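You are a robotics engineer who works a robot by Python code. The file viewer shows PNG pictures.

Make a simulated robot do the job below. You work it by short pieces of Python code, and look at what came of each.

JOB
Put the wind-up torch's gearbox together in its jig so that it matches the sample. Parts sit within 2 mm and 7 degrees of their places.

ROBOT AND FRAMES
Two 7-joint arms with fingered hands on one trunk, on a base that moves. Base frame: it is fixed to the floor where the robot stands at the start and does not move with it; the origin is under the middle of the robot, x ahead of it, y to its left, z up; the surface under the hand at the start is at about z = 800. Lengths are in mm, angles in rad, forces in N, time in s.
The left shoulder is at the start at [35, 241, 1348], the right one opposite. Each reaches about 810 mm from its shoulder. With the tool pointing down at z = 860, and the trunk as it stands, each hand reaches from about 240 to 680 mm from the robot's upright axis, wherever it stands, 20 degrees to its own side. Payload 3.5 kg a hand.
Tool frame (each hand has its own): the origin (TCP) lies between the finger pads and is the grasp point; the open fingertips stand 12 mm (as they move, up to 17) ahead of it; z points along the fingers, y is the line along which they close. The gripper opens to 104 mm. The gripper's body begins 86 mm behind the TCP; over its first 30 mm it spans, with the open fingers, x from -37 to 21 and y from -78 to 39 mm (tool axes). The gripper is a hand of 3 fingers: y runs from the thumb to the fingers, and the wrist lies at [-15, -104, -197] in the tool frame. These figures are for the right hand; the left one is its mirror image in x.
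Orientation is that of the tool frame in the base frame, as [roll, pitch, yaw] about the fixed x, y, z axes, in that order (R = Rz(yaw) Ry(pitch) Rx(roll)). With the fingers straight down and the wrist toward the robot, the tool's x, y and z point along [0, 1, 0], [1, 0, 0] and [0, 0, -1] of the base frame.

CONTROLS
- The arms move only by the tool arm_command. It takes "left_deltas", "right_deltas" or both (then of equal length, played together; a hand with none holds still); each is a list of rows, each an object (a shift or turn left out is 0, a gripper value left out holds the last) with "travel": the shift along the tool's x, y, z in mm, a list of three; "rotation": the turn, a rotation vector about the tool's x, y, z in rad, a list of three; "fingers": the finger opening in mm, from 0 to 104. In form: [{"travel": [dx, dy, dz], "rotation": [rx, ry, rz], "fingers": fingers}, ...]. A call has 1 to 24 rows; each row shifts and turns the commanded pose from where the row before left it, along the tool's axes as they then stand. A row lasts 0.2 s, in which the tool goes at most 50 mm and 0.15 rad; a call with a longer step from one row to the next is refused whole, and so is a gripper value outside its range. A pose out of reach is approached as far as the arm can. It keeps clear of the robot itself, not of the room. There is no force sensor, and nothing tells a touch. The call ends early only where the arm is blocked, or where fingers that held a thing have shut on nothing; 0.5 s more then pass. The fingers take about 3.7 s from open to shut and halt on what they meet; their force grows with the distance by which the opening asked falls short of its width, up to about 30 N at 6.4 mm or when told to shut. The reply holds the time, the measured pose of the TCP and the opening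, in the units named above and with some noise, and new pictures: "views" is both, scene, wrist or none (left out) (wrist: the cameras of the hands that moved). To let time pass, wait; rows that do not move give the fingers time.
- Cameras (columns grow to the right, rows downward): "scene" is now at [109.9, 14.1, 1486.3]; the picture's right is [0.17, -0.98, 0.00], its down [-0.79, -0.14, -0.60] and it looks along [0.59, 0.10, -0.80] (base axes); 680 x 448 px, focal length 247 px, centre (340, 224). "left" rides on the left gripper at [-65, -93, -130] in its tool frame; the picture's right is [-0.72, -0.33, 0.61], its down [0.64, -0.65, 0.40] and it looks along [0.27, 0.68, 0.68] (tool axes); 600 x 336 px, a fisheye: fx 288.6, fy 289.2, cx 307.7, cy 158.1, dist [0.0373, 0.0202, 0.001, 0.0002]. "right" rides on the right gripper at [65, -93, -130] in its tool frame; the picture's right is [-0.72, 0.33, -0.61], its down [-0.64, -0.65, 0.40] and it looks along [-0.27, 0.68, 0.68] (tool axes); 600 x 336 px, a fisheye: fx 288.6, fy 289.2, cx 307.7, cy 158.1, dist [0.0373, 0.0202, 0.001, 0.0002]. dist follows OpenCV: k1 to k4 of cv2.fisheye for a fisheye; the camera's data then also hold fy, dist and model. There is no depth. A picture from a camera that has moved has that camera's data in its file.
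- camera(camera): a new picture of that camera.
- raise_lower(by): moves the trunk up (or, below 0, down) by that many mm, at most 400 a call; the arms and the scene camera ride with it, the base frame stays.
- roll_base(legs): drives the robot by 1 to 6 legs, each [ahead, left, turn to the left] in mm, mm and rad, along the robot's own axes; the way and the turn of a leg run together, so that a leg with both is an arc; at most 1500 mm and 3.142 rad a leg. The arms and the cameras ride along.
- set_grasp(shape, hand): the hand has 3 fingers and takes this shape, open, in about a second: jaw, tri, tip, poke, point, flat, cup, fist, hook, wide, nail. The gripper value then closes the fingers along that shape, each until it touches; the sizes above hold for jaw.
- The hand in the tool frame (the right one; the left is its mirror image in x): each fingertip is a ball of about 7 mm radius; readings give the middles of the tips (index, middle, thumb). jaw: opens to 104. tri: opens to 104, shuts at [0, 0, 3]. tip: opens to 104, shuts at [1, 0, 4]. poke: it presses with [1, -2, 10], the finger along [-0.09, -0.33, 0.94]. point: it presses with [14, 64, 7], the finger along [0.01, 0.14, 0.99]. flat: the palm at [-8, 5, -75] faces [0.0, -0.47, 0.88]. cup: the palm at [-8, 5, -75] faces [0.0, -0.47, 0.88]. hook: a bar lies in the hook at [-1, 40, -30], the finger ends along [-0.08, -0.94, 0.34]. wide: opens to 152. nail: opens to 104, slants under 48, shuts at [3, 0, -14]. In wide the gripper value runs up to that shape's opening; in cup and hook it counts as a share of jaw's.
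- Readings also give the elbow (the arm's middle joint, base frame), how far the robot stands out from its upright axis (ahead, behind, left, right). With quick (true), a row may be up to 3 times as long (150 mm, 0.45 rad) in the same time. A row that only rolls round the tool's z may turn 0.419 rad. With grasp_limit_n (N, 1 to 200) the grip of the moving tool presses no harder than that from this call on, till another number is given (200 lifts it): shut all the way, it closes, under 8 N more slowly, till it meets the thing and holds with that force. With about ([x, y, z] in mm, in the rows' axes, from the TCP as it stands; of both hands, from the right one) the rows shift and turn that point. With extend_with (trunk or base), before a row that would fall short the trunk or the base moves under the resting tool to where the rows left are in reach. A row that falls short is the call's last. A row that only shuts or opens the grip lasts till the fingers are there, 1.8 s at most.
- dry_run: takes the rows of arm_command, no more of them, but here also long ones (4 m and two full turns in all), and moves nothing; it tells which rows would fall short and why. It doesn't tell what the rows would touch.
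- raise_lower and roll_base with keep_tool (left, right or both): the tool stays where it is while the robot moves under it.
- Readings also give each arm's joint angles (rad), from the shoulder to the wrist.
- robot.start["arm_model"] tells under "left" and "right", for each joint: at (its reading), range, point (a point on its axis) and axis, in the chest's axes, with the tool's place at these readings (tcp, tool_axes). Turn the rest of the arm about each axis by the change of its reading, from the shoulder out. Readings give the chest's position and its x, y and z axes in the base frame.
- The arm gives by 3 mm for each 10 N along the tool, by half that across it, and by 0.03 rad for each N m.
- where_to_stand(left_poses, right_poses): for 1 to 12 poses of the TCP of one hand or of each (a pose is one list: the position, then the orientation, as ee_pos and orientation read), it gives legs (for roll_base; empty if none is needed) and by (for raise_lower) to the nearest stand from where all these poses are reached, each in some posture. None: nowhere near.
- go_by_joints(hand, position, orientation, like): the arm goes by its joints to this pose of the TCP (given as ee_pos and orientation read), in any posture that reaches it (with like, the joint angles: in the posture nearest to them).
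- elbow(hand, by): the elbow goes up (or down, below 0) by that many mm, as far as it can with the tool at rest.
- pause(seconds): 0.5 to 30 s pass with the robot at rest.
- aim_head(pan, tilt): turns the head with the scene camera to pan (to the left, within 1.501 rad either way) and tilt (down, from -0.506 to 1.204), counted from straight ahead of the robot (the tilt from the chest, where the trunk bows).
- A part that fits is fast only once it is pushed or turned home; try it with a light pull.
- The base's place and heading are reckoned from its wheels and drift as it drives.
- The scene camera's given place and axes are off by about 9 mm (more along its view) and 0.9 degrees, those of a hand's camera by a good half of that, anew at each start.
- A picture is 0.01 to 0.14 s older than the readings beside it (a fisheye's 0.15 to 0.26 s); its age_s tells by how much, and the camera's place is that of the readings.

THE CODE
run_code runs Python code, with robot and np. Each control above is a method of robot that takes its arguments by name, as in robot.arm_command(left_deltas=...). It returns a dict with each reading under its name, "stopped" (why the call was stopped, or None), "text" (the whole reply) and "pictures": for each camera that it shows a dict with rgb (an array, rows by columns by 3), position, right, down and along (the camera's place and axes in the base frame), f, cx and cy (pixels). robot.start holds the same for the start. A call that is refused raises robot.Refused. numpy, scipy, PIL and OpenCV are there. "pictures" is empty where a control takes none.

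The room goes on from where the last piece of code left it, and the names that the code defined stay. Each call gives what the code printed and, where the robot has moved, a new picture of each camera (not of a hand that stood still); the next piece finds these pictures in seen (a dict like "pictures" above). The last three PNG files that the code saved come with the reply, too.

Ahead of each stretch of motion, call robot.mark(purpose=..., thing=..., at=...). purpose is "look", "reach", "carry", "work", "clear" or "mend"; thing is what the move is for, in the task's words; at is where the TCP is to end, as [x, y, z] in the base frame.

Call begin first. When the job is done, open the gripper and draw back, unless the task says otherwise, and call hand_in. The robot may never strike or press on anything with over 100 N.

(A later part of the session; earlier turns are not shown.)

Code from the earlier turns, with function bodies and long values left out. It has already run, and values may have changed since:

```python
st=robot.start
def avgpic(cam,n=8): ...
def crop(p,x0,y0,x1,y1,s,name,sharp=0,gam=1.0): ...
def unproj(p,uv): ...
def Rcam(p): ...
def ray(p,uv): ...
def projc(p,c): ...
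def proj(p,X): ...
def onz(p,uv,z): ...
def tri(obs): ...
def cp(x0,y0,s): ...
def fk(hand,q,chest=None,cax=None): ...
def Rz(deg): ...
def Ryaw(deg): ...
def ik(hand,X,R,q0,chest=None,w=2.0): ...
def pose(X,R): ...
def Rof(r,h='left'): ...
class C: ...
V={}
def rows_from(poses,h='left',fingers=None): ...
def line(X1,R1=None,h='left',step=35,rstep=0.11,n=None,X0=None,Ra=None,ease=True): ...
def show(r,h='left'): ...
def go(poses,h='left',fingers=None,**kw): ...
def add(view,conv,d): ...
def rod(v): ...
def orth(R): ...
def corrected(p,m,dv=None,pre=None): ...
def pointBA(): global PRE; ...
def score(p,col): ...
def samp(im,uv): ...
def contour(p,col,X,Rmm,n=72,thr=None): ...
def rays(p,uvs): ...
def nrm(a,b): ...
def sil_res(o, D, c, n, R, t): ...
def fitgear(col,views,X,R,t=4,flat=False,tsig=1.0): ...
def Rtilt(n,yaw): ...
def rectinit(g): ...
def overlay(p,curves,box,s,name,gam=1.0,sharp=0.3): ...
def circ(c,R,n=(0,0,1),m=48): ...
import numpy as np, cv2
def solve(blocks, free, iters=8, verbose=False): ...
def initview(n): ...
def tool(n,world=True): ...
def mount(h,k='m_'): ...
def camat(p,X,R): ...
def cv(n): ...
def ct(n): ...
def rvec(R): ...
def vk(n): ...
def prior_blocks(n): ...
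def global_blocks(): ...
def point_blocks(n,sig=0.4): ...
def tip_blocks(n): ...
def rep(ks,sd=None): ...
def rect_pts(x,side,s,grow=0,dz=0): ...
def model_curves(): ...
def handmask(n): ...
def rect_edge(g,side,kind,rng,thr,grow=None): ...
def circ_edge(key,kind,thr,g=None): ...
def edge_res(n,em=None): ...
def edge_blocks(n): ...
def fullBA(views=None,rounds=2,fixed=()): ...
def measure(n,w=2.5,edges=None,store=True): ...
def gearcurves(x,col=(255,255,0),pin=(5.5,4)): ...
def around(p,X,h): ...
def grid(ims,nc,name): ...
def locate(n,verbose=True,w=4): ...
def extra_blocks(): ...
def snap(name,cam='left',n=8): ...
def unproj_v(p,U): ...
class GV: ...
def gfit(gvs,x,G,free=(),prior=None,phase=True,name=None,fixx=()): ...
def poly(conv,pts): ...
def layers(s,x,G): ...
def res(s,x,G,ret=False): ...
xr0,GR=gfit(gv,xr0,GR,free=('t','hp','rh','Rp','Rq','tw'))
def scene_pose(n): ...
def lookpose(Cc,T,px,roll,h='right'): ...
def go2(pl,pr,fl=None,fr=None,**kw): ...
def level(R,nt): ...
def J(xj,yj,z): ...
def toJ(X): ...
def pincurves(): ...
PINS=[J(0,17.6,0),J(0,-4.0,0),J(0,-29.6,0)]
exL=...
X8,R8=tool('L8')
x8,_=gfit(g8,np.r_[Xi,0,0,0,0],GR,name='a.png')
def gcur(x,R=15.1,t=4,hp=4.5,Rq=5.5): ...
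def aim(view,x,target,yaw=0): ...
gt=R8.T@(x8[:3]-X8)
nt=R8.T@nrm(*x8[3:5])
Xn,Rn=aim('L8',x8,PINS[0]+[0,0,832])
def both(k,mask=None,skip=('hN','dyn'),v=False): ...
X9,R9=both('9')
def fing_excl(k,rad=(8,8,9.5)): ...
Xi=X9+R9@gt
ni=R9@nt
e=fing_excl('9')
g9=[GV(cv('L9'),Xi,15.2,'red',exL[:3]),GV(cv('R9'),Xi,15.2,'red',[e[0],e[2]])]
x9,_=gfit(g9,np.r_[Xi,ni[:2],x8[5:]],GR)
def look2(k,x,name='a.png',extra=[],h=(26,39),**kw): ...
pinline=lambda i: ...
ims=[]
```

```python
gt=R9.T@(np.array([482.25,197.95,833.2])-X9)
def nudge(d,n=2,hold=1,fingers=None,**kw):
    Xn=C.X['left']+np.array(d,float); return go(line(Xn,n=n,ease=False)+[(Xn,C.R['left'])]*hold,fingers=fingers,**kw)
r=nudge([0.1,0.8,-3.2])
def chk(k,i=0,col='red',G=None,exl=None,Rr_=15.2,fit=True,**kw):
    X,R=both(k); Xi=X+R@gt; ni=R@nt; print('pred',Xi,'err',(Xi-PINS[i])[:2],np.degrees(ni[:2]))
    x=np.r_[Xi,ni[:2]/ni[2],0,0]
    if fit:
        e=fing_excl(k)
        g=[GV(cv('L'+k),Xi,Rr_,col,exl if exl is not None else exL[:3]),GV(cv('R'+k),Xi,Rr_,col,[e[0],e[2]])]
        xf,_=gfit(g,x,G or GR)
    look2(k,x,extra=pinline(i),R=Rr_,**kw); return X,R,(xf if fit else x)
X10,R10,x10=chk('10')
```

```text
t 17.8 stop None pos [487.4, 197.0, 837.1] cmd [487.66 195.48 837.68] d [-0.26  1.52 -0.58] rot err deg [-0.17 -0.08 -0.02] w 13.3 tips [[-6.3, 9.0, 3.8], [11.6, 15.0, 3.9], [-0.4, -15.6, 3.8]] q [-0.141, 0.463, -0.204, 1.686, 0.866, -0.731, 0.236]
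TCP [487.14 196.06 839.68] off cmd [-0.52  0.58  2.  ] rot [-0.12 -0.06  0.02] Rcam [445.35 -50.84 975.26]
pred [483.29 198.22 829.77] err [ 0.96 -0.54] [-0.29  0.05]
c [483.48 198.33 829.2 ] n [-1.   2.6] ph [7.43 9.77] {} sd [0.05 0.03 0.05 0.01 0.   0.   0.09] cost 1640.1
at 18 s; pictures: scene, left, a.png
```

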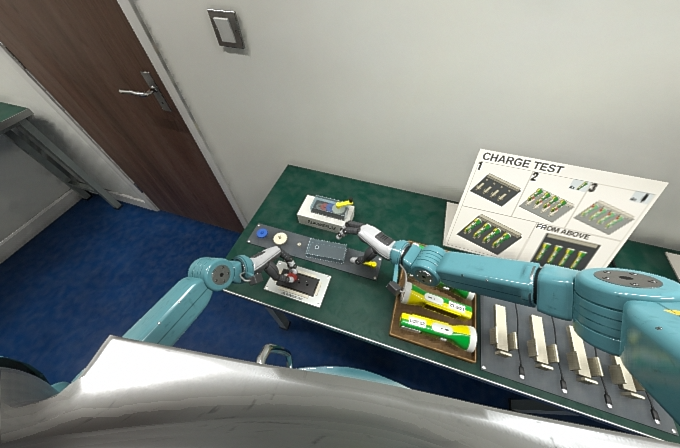

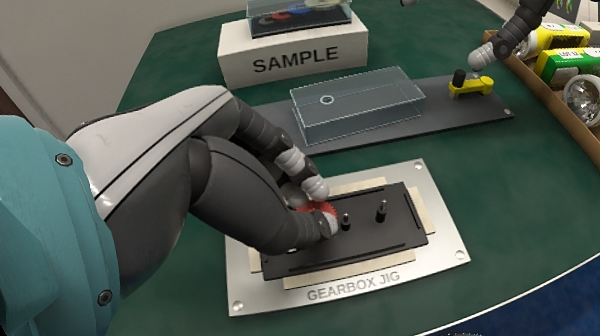

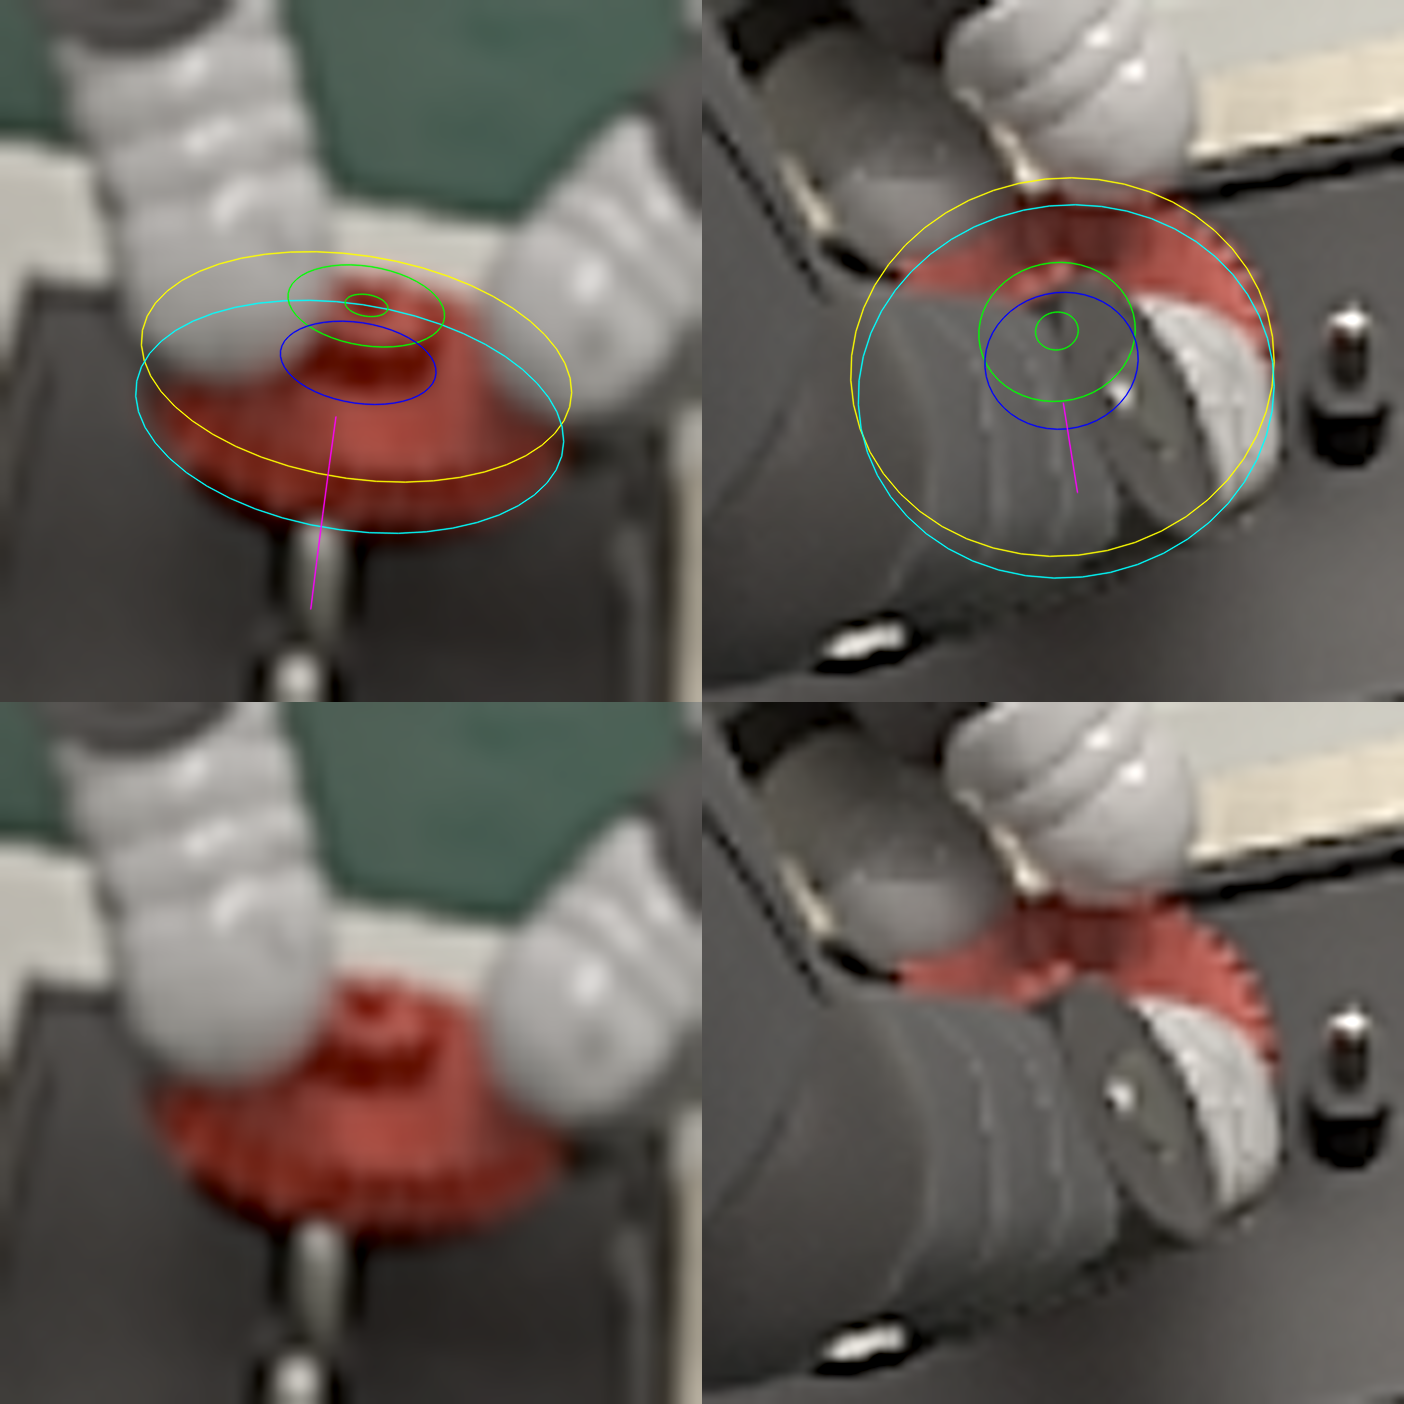

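```python
snap('t');locate('t')
r=robot.pause(seconds=0.5); C.last=r; show(r)
snap('t');X,R=locate('t'); print(X+R@gt-PINS[0])
for n in ['L2','L3','L4b','L5','L7','L8','L9','L10','t']:
    rr=V[n]['r'];X,R=tool(n);Xf,Rf,_=fk('left',rr['left_joint angles'],[132.3,-1,1348.8],st['chest axes'])
    print(n,'vis-cmd',X-V[n]['cmdX'],'vis-read',X-rr['left_ee_pos'],'vis-fk',X-Xf,'vis-cam',X+R@mount('left','n_')[0]-V[n]['position'],rr['chest position'],rr['left_joint angles'])
```

```text
t TCP [487.13 196.06 839.68] +- [0.03 0.04 0.06] off cmd [-0.52  0.58  2.  ] rot [-0.12 -0.06  0.02] off read [-0.27 -0.94  2.58]
    jF:23 -0.14/0.04 jN:60 0.01/0.04 jL:16 0.03/0.07 jR:27 -0.01/0.03 hF:12 -0.07/0.04 hR:12 0.08/0.05 hNfence:20 -0.01/0.03 bN:37 0.00/0.06 bL:8 0.13/0.02 bR:4 -0.17/0.03 bF:3 -0.06/0.01 sN:51 -0.06/0.06 sR:5 -0.38/0.16 sF:14 -0.16/0.07 cF:26 0.08/0.09 cN:29 -0.04/0.07 cL:10 -0.05/0.06 cR:8 0.16/0.10
t 18.3 stop None pos [487.5, 197.3, 837.1] cmd [487.66 195.48 837.68] d [-0.16  1.82 -0.58] rot err deg [-0.07  0.02 -0.08] w 13.3 tips [[-6.3, 9.0, 3.8], [11.6, 15.0, 3.9], [-0.4, -15.6, 3.8]] q [-0.141, 0.463, -0.202, 1.686, 0.864, -0.731, 0.236]
t TCP [487.19 196.89 838.62] +- [0.03 0.04 0.06] off cmd [-0.47  1.41  0.94] rot [-0.08 -0.05  0.03] off read [-0.31 -0.41  1.52]
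    jF:23 -0.12/0.06 jN:60 0.00/0.03 jL:16 -0.04/0.08 jR:27 -0.03/0.04 hF:12 -0.03/0.05 hR:12 -0.03/0.05 hNfence:21 -0.01/0.02 bN:37 0.02/0.06 bL:8 0.09/0.09 bR:4 -0.17/0.03 bF:3 -0.09/0.04 sN:52 -0.06/0.05 sR:5 -0.32/0.04 sF:15 -0.13/0.09 cF:26 0.13/0.12 cN:29 0.01/0.08 cL:10 -0.07/0.07 cR:10 0.22/0.23
[  1.01   0.29 828.72]
L2 vis-cmd [-1.44  2.13  0.26] vis-read [ 0.26 -0.47 -0.84] vis-fk [-1.13  0.57 -0.27] vis-cam [ 0.03 -0.74 -0.3 ] [131.7, -1.2, 1348.7] [-0.045, 0.436, -0.218, 2.11, 0.169, -1.295, 0.412]
L3 vis-cmd [-0.02  1.48 -0.37] vis-read [ 0.12 -1.22 -0.58] vis-fk [-0.13 -0.53  0.67] vis-cam [ 0.47 -0.28 -0.45] [131.7, -1.2, 1348.7] [0.134, 0.398, -0.223, 1.47, 0.654, -0.71, 0.171]
L4b vis-cmd [0.15 1.21 2.69] vis-read [-0.68  0.33  0.13] vis-fk [-1.32  0.1   0.31] vis-cam [ 0.31 -0.5   1.15] [131.4, -1.3, 1348.7] [0.169, 0.363, -0.272, 1.34, 0.682, -0.627, 0.103]
L5 vis-cmd [-1.07  1.12  0.73] vis-read [-0.5  -1.27 -0.14] vis-fk [-0.47  0.28  0.85] vis-cam [ 0.09 -0.99  0.12] [131.6, -1.4, 1348.7] [0.154, 0.367, -0.269, 1.36, 0.675, -0.632, 0.11]
L7 vis-cmd [-0.96  1.84  0.25] vis-read [-0.99 -0.44  0.59] vis-fk [-1.21  0.39 -0.17] vis-cam [ 0.12 -0.98 -0.5 ] [131.8, -1.2, 1348.7] [0.133, 0.387, -0.244, 1.452, 0.651, -0.696, 0.157]
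L8 vis-cmd [-1.08  1.69  0.47] vis-read [ 1.13  0.16 -0.49] vis-fk [-0.53 -0.   -0.37] vis-cam [0.   0.29 0.2 ] [131.7, -1.4, 1348.2] [-0.199, 0.508, -0.183, 1.705, 1.086, -0.62, 0.089]
L9 vis-cmd [-1.51  1.14  2.25] vis-read [ 0.14 -0.88 -0.07] vis-fk [-1.14 -0.24  1.29] vis-cam [-1.8   0.26  0.94] [131.9, -1.3, 1348.2] [-0.147, 0.463, -0.199, 1.703, 0.853, -0.742, 0.248]
L10 vis-cmd [-0.52  0.58  2.  ] vis-read [-0.26 -0.94  2.58] vis-fk [-1.18 -0.21  0.68] vis-cam [ 0.31 -0.51  0.56] [131.9, -1.2, 1348.2] [-0.141, 0.463, -0.204, 1.686, 0.866, -0.731, 0.236]
t vis-cmd [-0.47  1.41  0.94] vis-read [-0.31 -0.41  1.52] vis-fk [-1.7  -0.43 -0.47] vis-cam [ 0.38  0.1  -0.47] [131.8, -1.2, 1348.2] [-0.141, 0.463, -0.202, 1.686, 0.864, -0.731, 0.236]
at 18 s; pictures: scene
```

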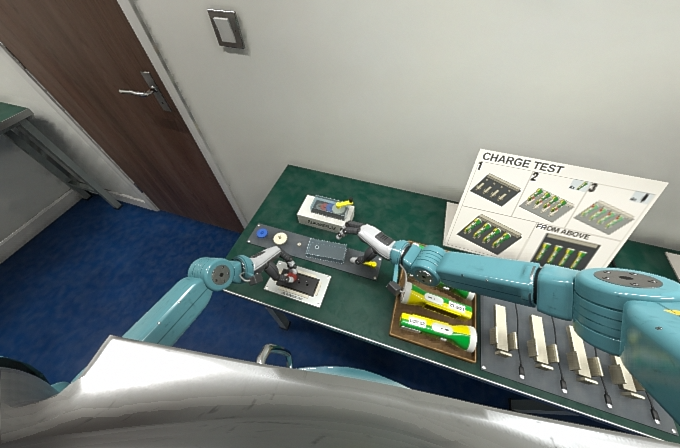

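```python
def settle(s=0.5):
    C.last=robot.pause(seconds=s); return C.last
r=nudge([-1.0,-0.25,-0.3],n=1,hold=0); settle()
X11,R11,x11=chk('11')
```

```text
t 18.7 stop None pos [486.1, 197.3, 839.2] cmd [486.66 195.23 837.38] d [-0.56  2.07  1.82] rot err deg [-0.07  0.02 -0.08] w 13.3 tips [[-6.3, 9.0, 3.8], [11.6, 15.0, 3.9], [-0.4, -15.6, 3.8]] q [-0.145, 0.463, -0.202, 1.689, 0.862, -0.731, 0.236]
TCP [486.25 196.84 838.69] off cmd [-0.41  1.61  1.31] rot [-0.07 -0.05  0.03] Rcam [445.38 -50.81 975.26]
pred [482.4  199.01 828.79] err [0.07 0.25] [-0.28 -0.  ]
c [482.52 199.14 828.16] n [1.2 2.3] ph [  8.34 -18.88] {} sd [0.06 0.03 0.05 0.01 0.   0.01 0.15] cost 1664.5
at 19 s; pictures: scene, a.png
```

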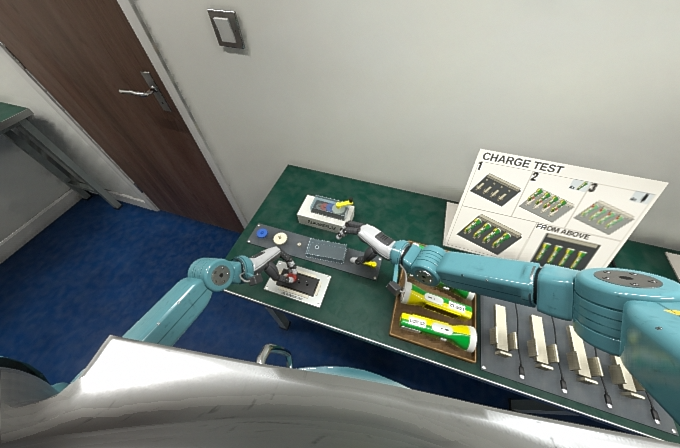

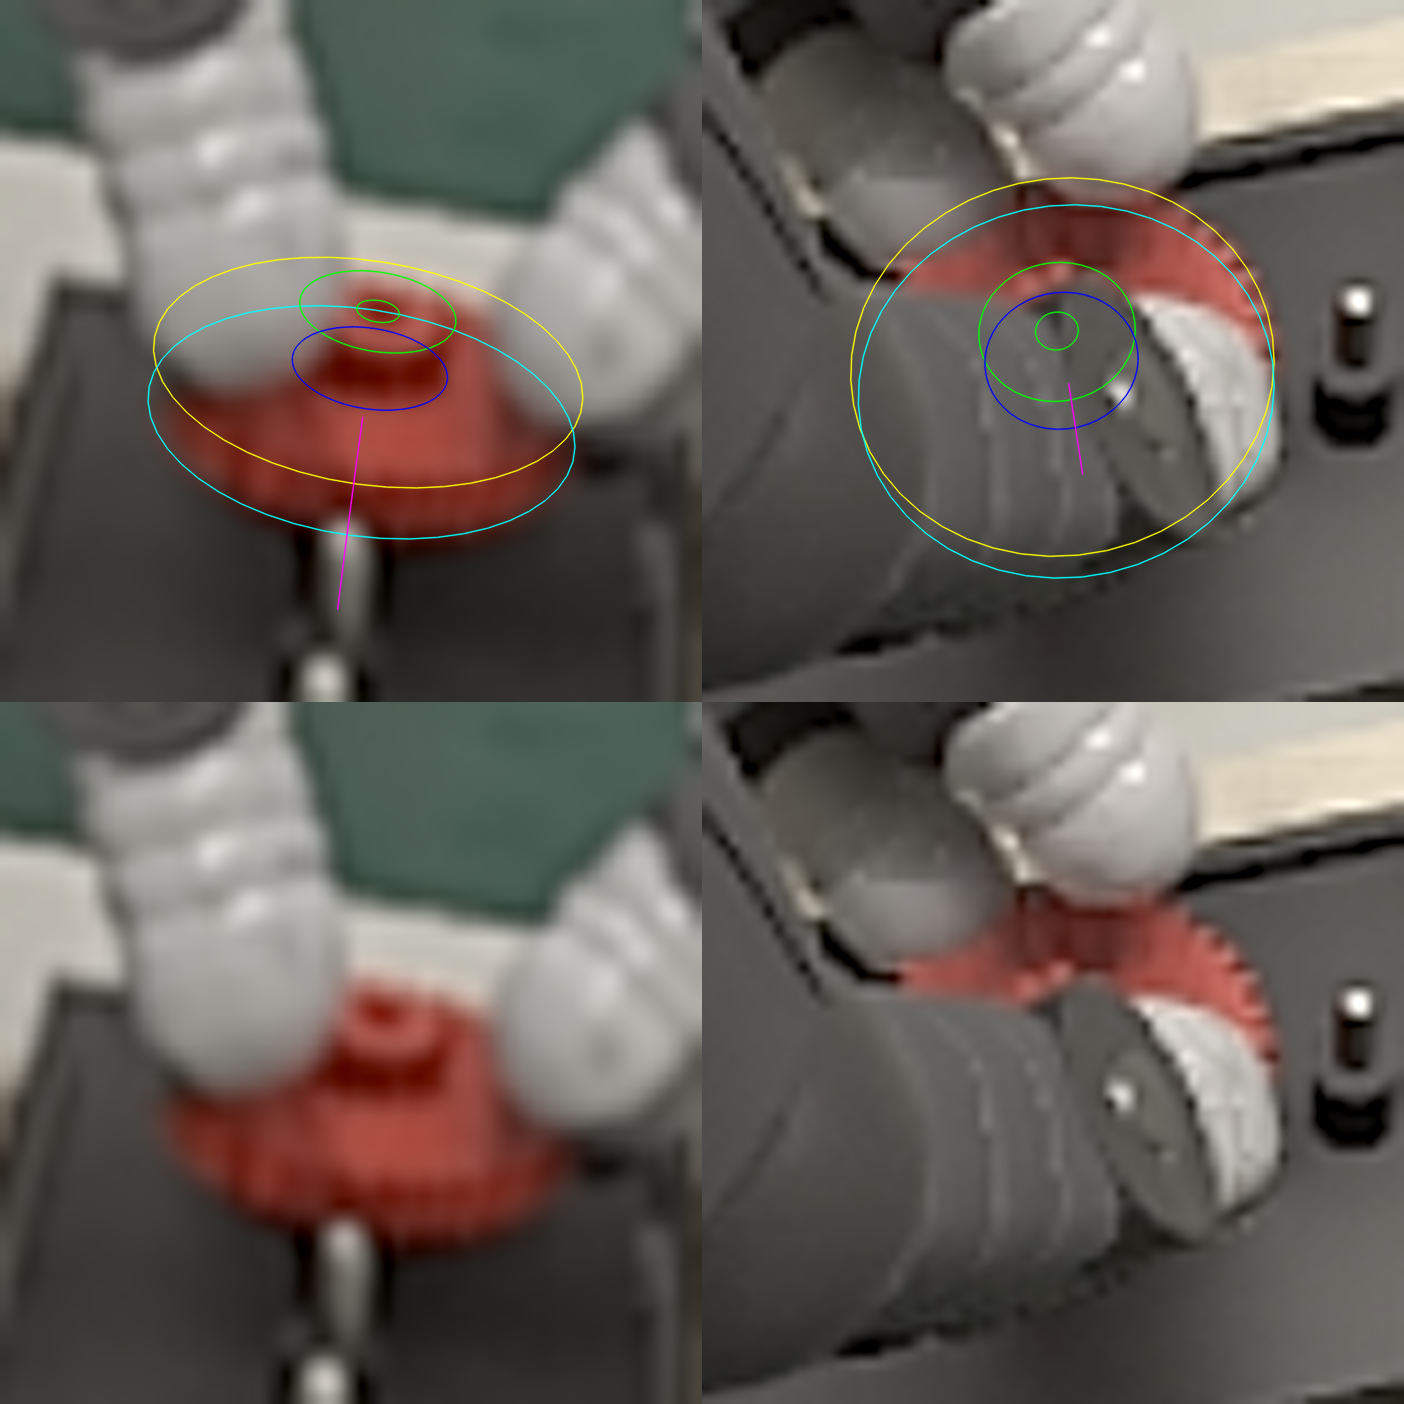

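```python
r=nudge([-0.15,-0.25,-4],n=4,hold=0); settle()
X12,R12,x12=chk('12')
```

```text
t 20.3 stop None pos [484.8, 194.8, 833.8] cmd [486.51 194.98 833.38] d [-1.71 -0.18  0.42] rot err deg [-0.07  0.02 -0.08] w 13.4 tips [[-6.3, 9.0, 3.8], [11.6, 15.0, 3.9], [-0.4, -15.6, 3.8]] q [-0.143, 0.459, -0.209, 1.67, 0.867, -0.716, 0.222]
TCP [485.36 195.87 833.33] off cmd [-1.15  0.89 -0.05] rot [-0.05 -0.04  0.04] Rcam [445.36 -50.82 975.27]
pred [481.51 198.04 823.43] err [-0.82 -0.72] [-0.27 -0.02]
c [481.66 198.21 823.89] n [ 2.3 -5.2] ph [ 8.32 -3.38] {} sd [0.07 0.04 0.07 0.01 0.01 0.01 0.03] cost 1686.3
at 21 s; pictures: scene, left, a.png
```

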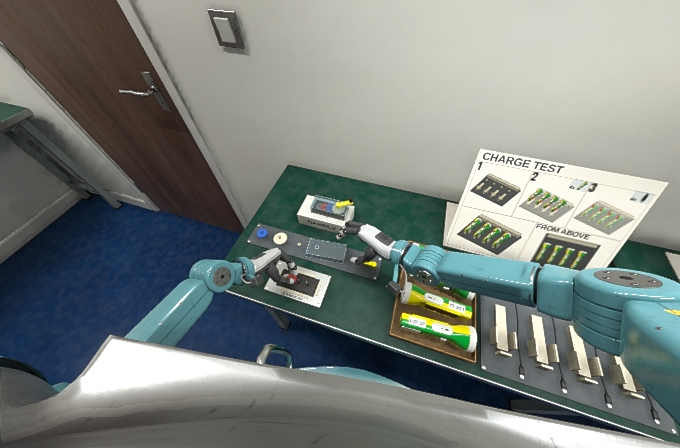

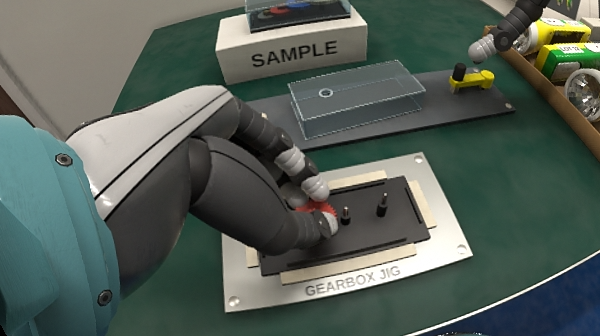

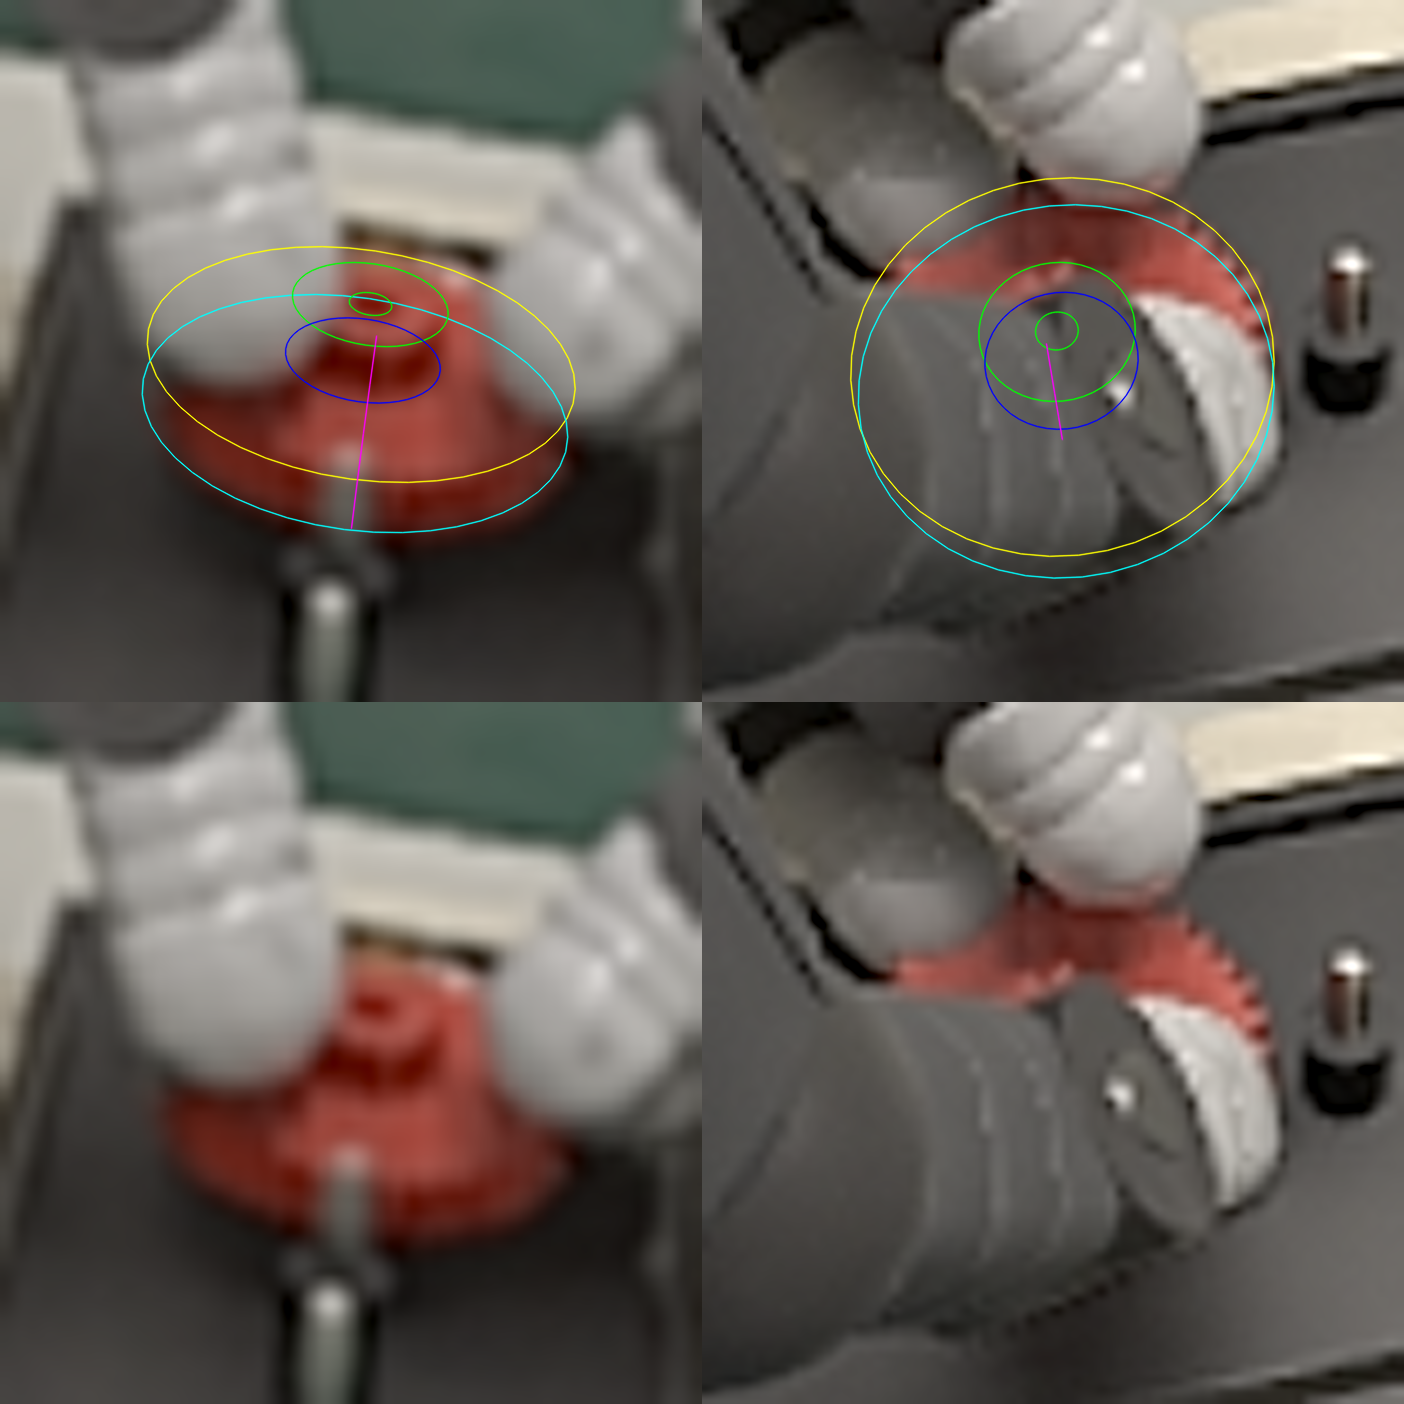

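```python
r=nudge([0.5,0.5,-2.5],n=3,hold=0); settle()
X13,R13,x13=chk('13')
```

```text
t 21.7 stop None pos [485.6, 197.3, 831.6] cmd [487.01 195.48 830.88] d [-1.41  1.82  0.72] rot err deg [-0.07  0.02 -0.08] w 13.4 tips [[-6.3, 9.0, 3.8], [11.6, 15.0, 3.9], [-0.4, -15.6, 3.8]] q [-0.141, 0.459, -0.211, 1.663, 0.874, -0.71, 0.215]
TCP [485.36 196.75 831.47] off cmd [-1.65  1.27  0.59] rot [-0.08 -0.05  0.01] Rcam [445.37 -50.82 975.28]
pred [481.51 198.92 821.57] err [-0.82  0.16] [-0.28  0.01]
c [481.77 199.06 821.56] n [ 1.9 -2.6] ph [7.94 5.9 ] {} sd [0.07 0.04 0.06 0.01 0.   0.01 0.02] cost 1596.4
at 22 s; pictures: scene, a.png
```

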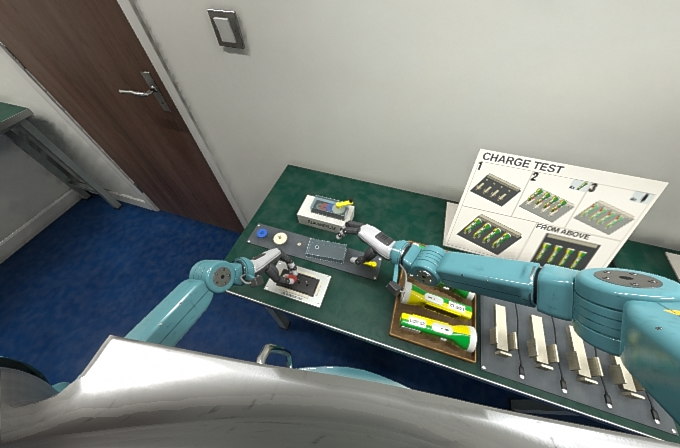

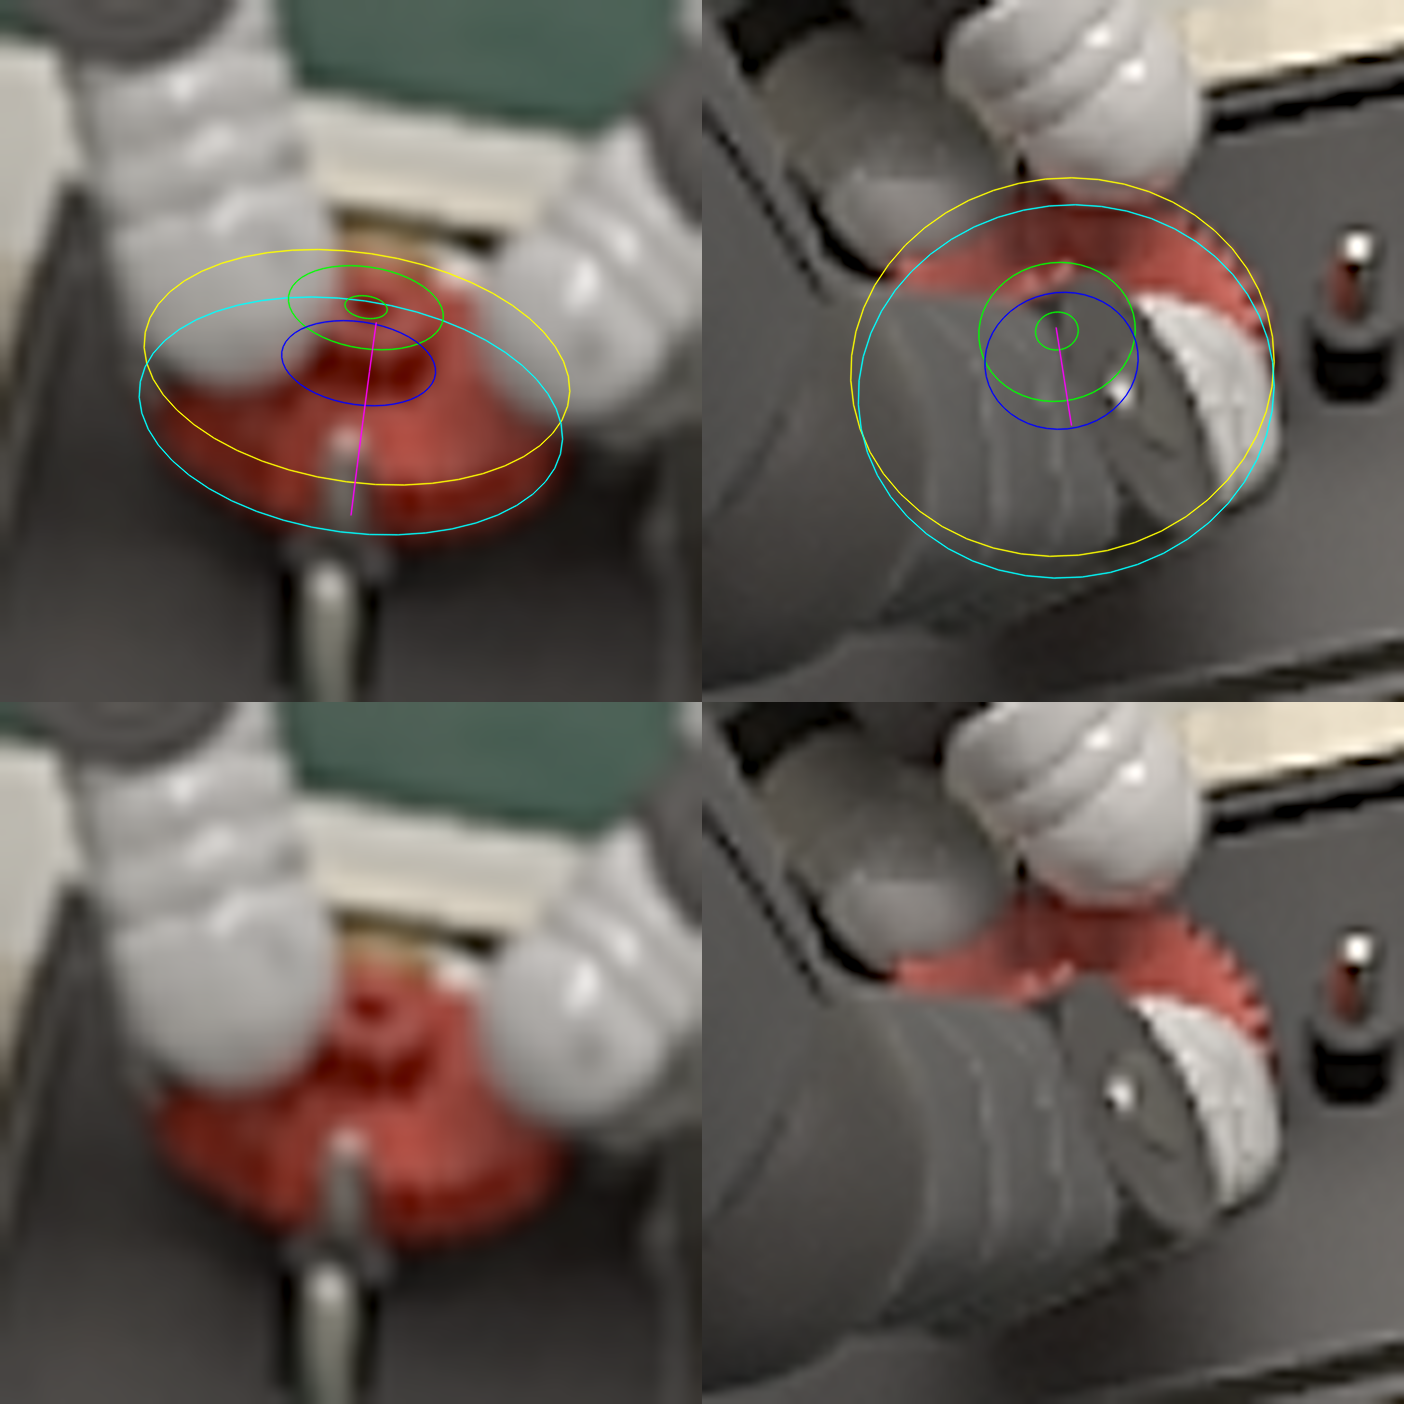

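```python
robot.mark(purpose='work',thing='red gear',at=(C.X['left']+[0.4,0,-3.2]).tolist())
r=nudge([0.4,-0.1,-3.2],n=3,hold=0); settle()
X14,R14,x14=chk('14')
print([toJ(t) for t in X14+np.array(C.last['left_fingertips'])@R14.T])
```

```text
t 23.0 stop None pos [485.8, 196.6, 829.0] cmd [487.41 195.38 827.68] d [-1.61  1.22  1.32] rot err deg [-0.12 -0.03  0.12] w 13.5 tips [[-6.3, 9.0, 3.8], [11.6, 15.0, 3.9], [-0.4, -15.6, 3.8]] q [-0.14, 0.457, -0.213, 1.651, 0.88, -0.703, 0.208]
TCP [485.86 196.84 829.06] off cmd [-1.55  1.46  1.38] rot [-0.07 -0.12  0.04] Rcam [445.32 -50.93 975.25]
pred [482.02 199.01 819.15] err [-0.31  0.24] [-0.35  0.  ]
c [482.1  198.98 819.99] n [ 1.9 -3.2] ph [7.84 9.39] {} sd [0.08 0.04 0.08 0.01 0.01 0.01 0.02] cost 1715.0
[array([ 12.63,   9.99, 828.67]), array([ 15.81,  25.25, 818.23]), array([-10.63,  10.85, 828.39])]
at 23 s; pictures: scene, a.png
```

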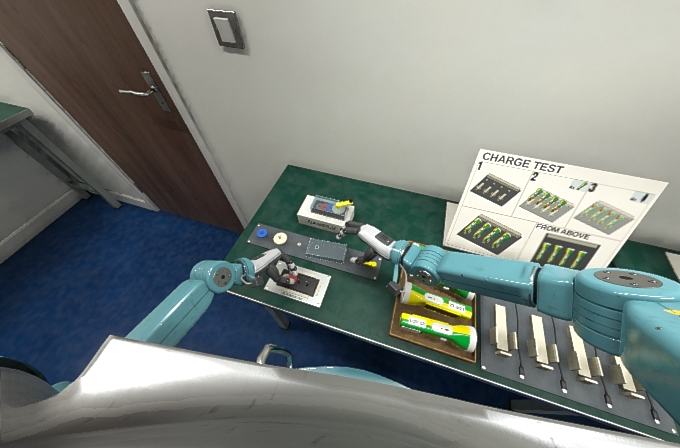

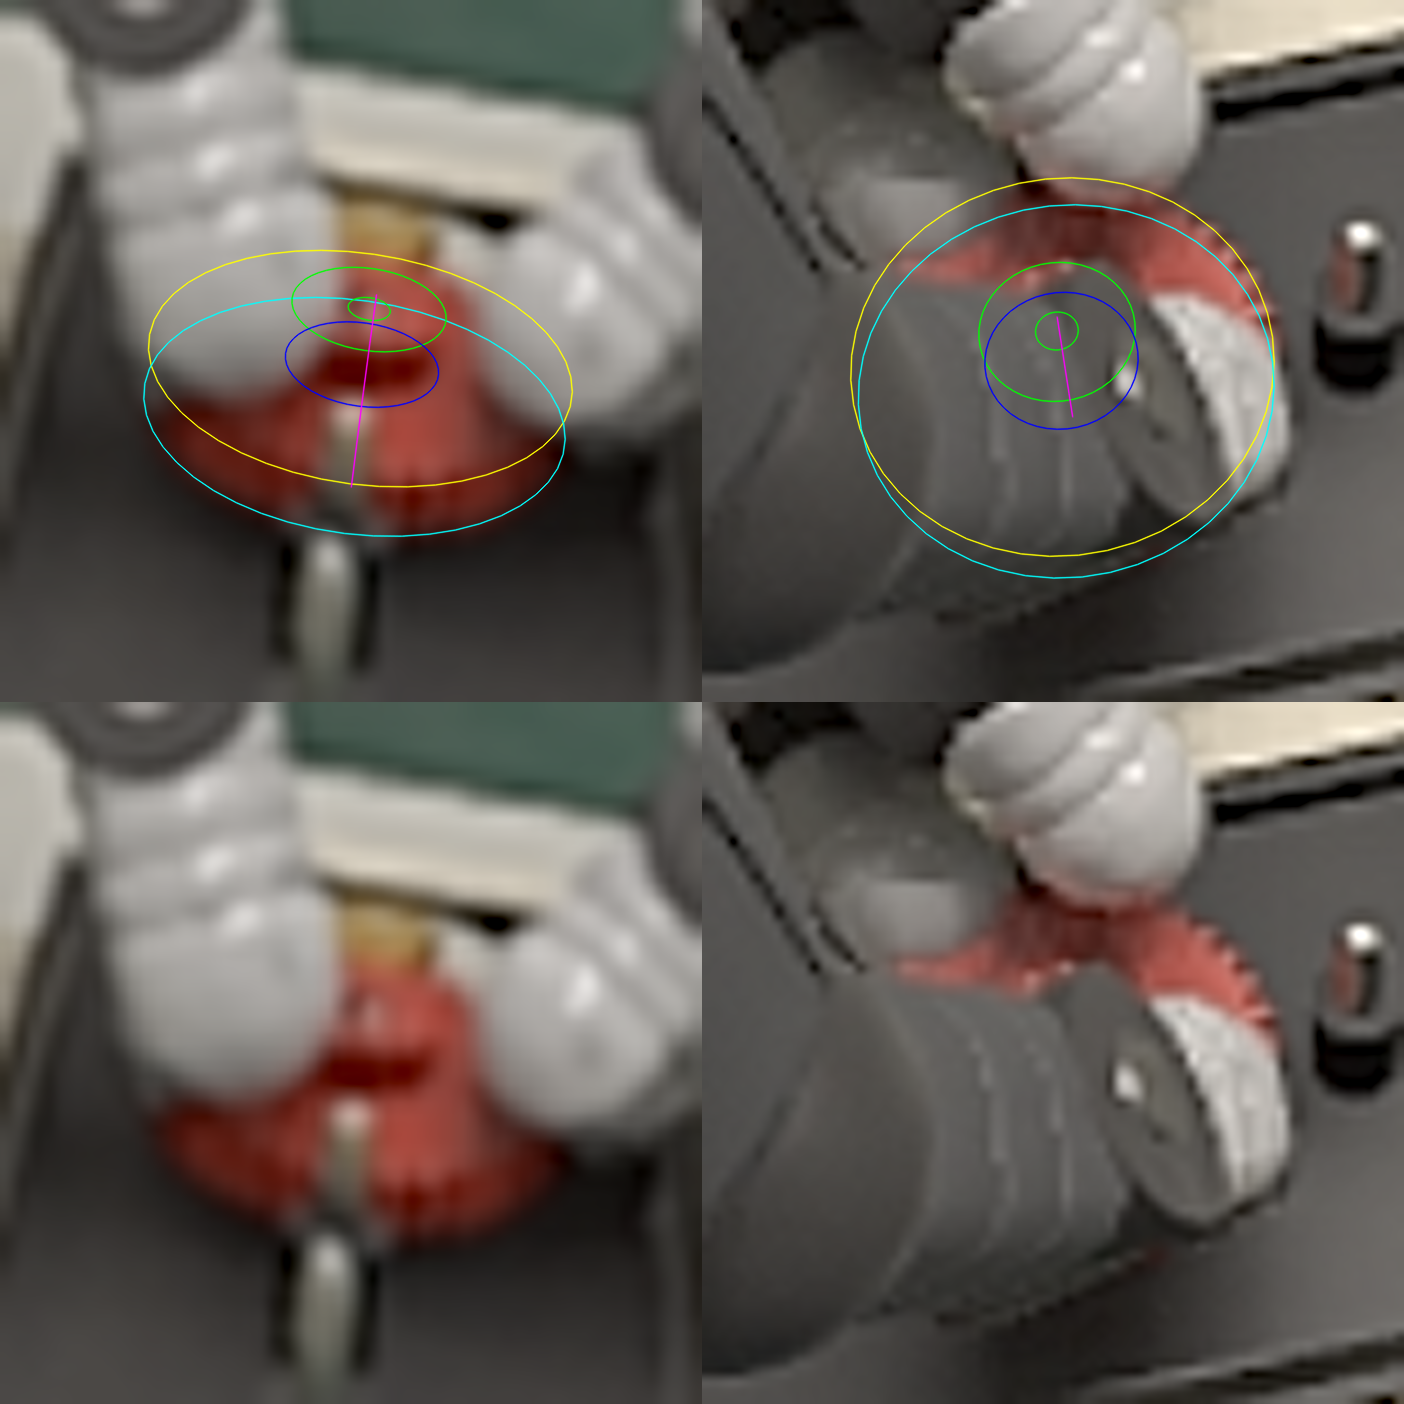

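```python
GB=dict(GR,N=42,Rp=16.5); GC=dict(GR,N=52,Rp=20.5,Np=4,sq=2.8,hp=16)
Xi=np.array([620.8,336.5,819.7])
for n in('L6','L7'): locate(n,0)
gb=[GV(cv(n),Xi,17.6,'blue') for n in('L3','L7','L1','R0','R8')]
xb,GB=gfit(gb,np.r_[Xi,0,0,0,0],GB,free=('t','hp','Rp'),name='a.png')
for N in range(40,45):
    print(N,round(min(sum(np.log1p(g.res(np.r_[xb[:5],ph,xb[6]],dict(GB,N=N))**2).sum() for g in gb[:2]) for ph in np.arange(8)/8*2*np.pi/N)),end='; ')
xc=fitgear('cream',['L0','L1','L2','R0','R1','R8'],np.array([610,272.5,819]),21,t=4,tsig=.3)
```

```text
c [620.24 336.33 819.63] n [-0.3  0. ] ph [ 5.01 24.79] {'t': 4.11, 'hp': 4.38, 'Rp': 16.63} sd [0.05 0.04 0.06 0.   0.   0.   0.01 0.06 0.04 0.02] cost 2409.5
40 2268; 41 2194; 42 2140; 43 2203; 44 2257; cream c [610.17 272.16 820.24] n [ 0.01 -0.04  1.  ] tilt 2.1905382558009676 az -80.77405335943783 R,t [21.68  4.1 ] mad 0.5067185820401686
at 23 s; pictures: a.png
```

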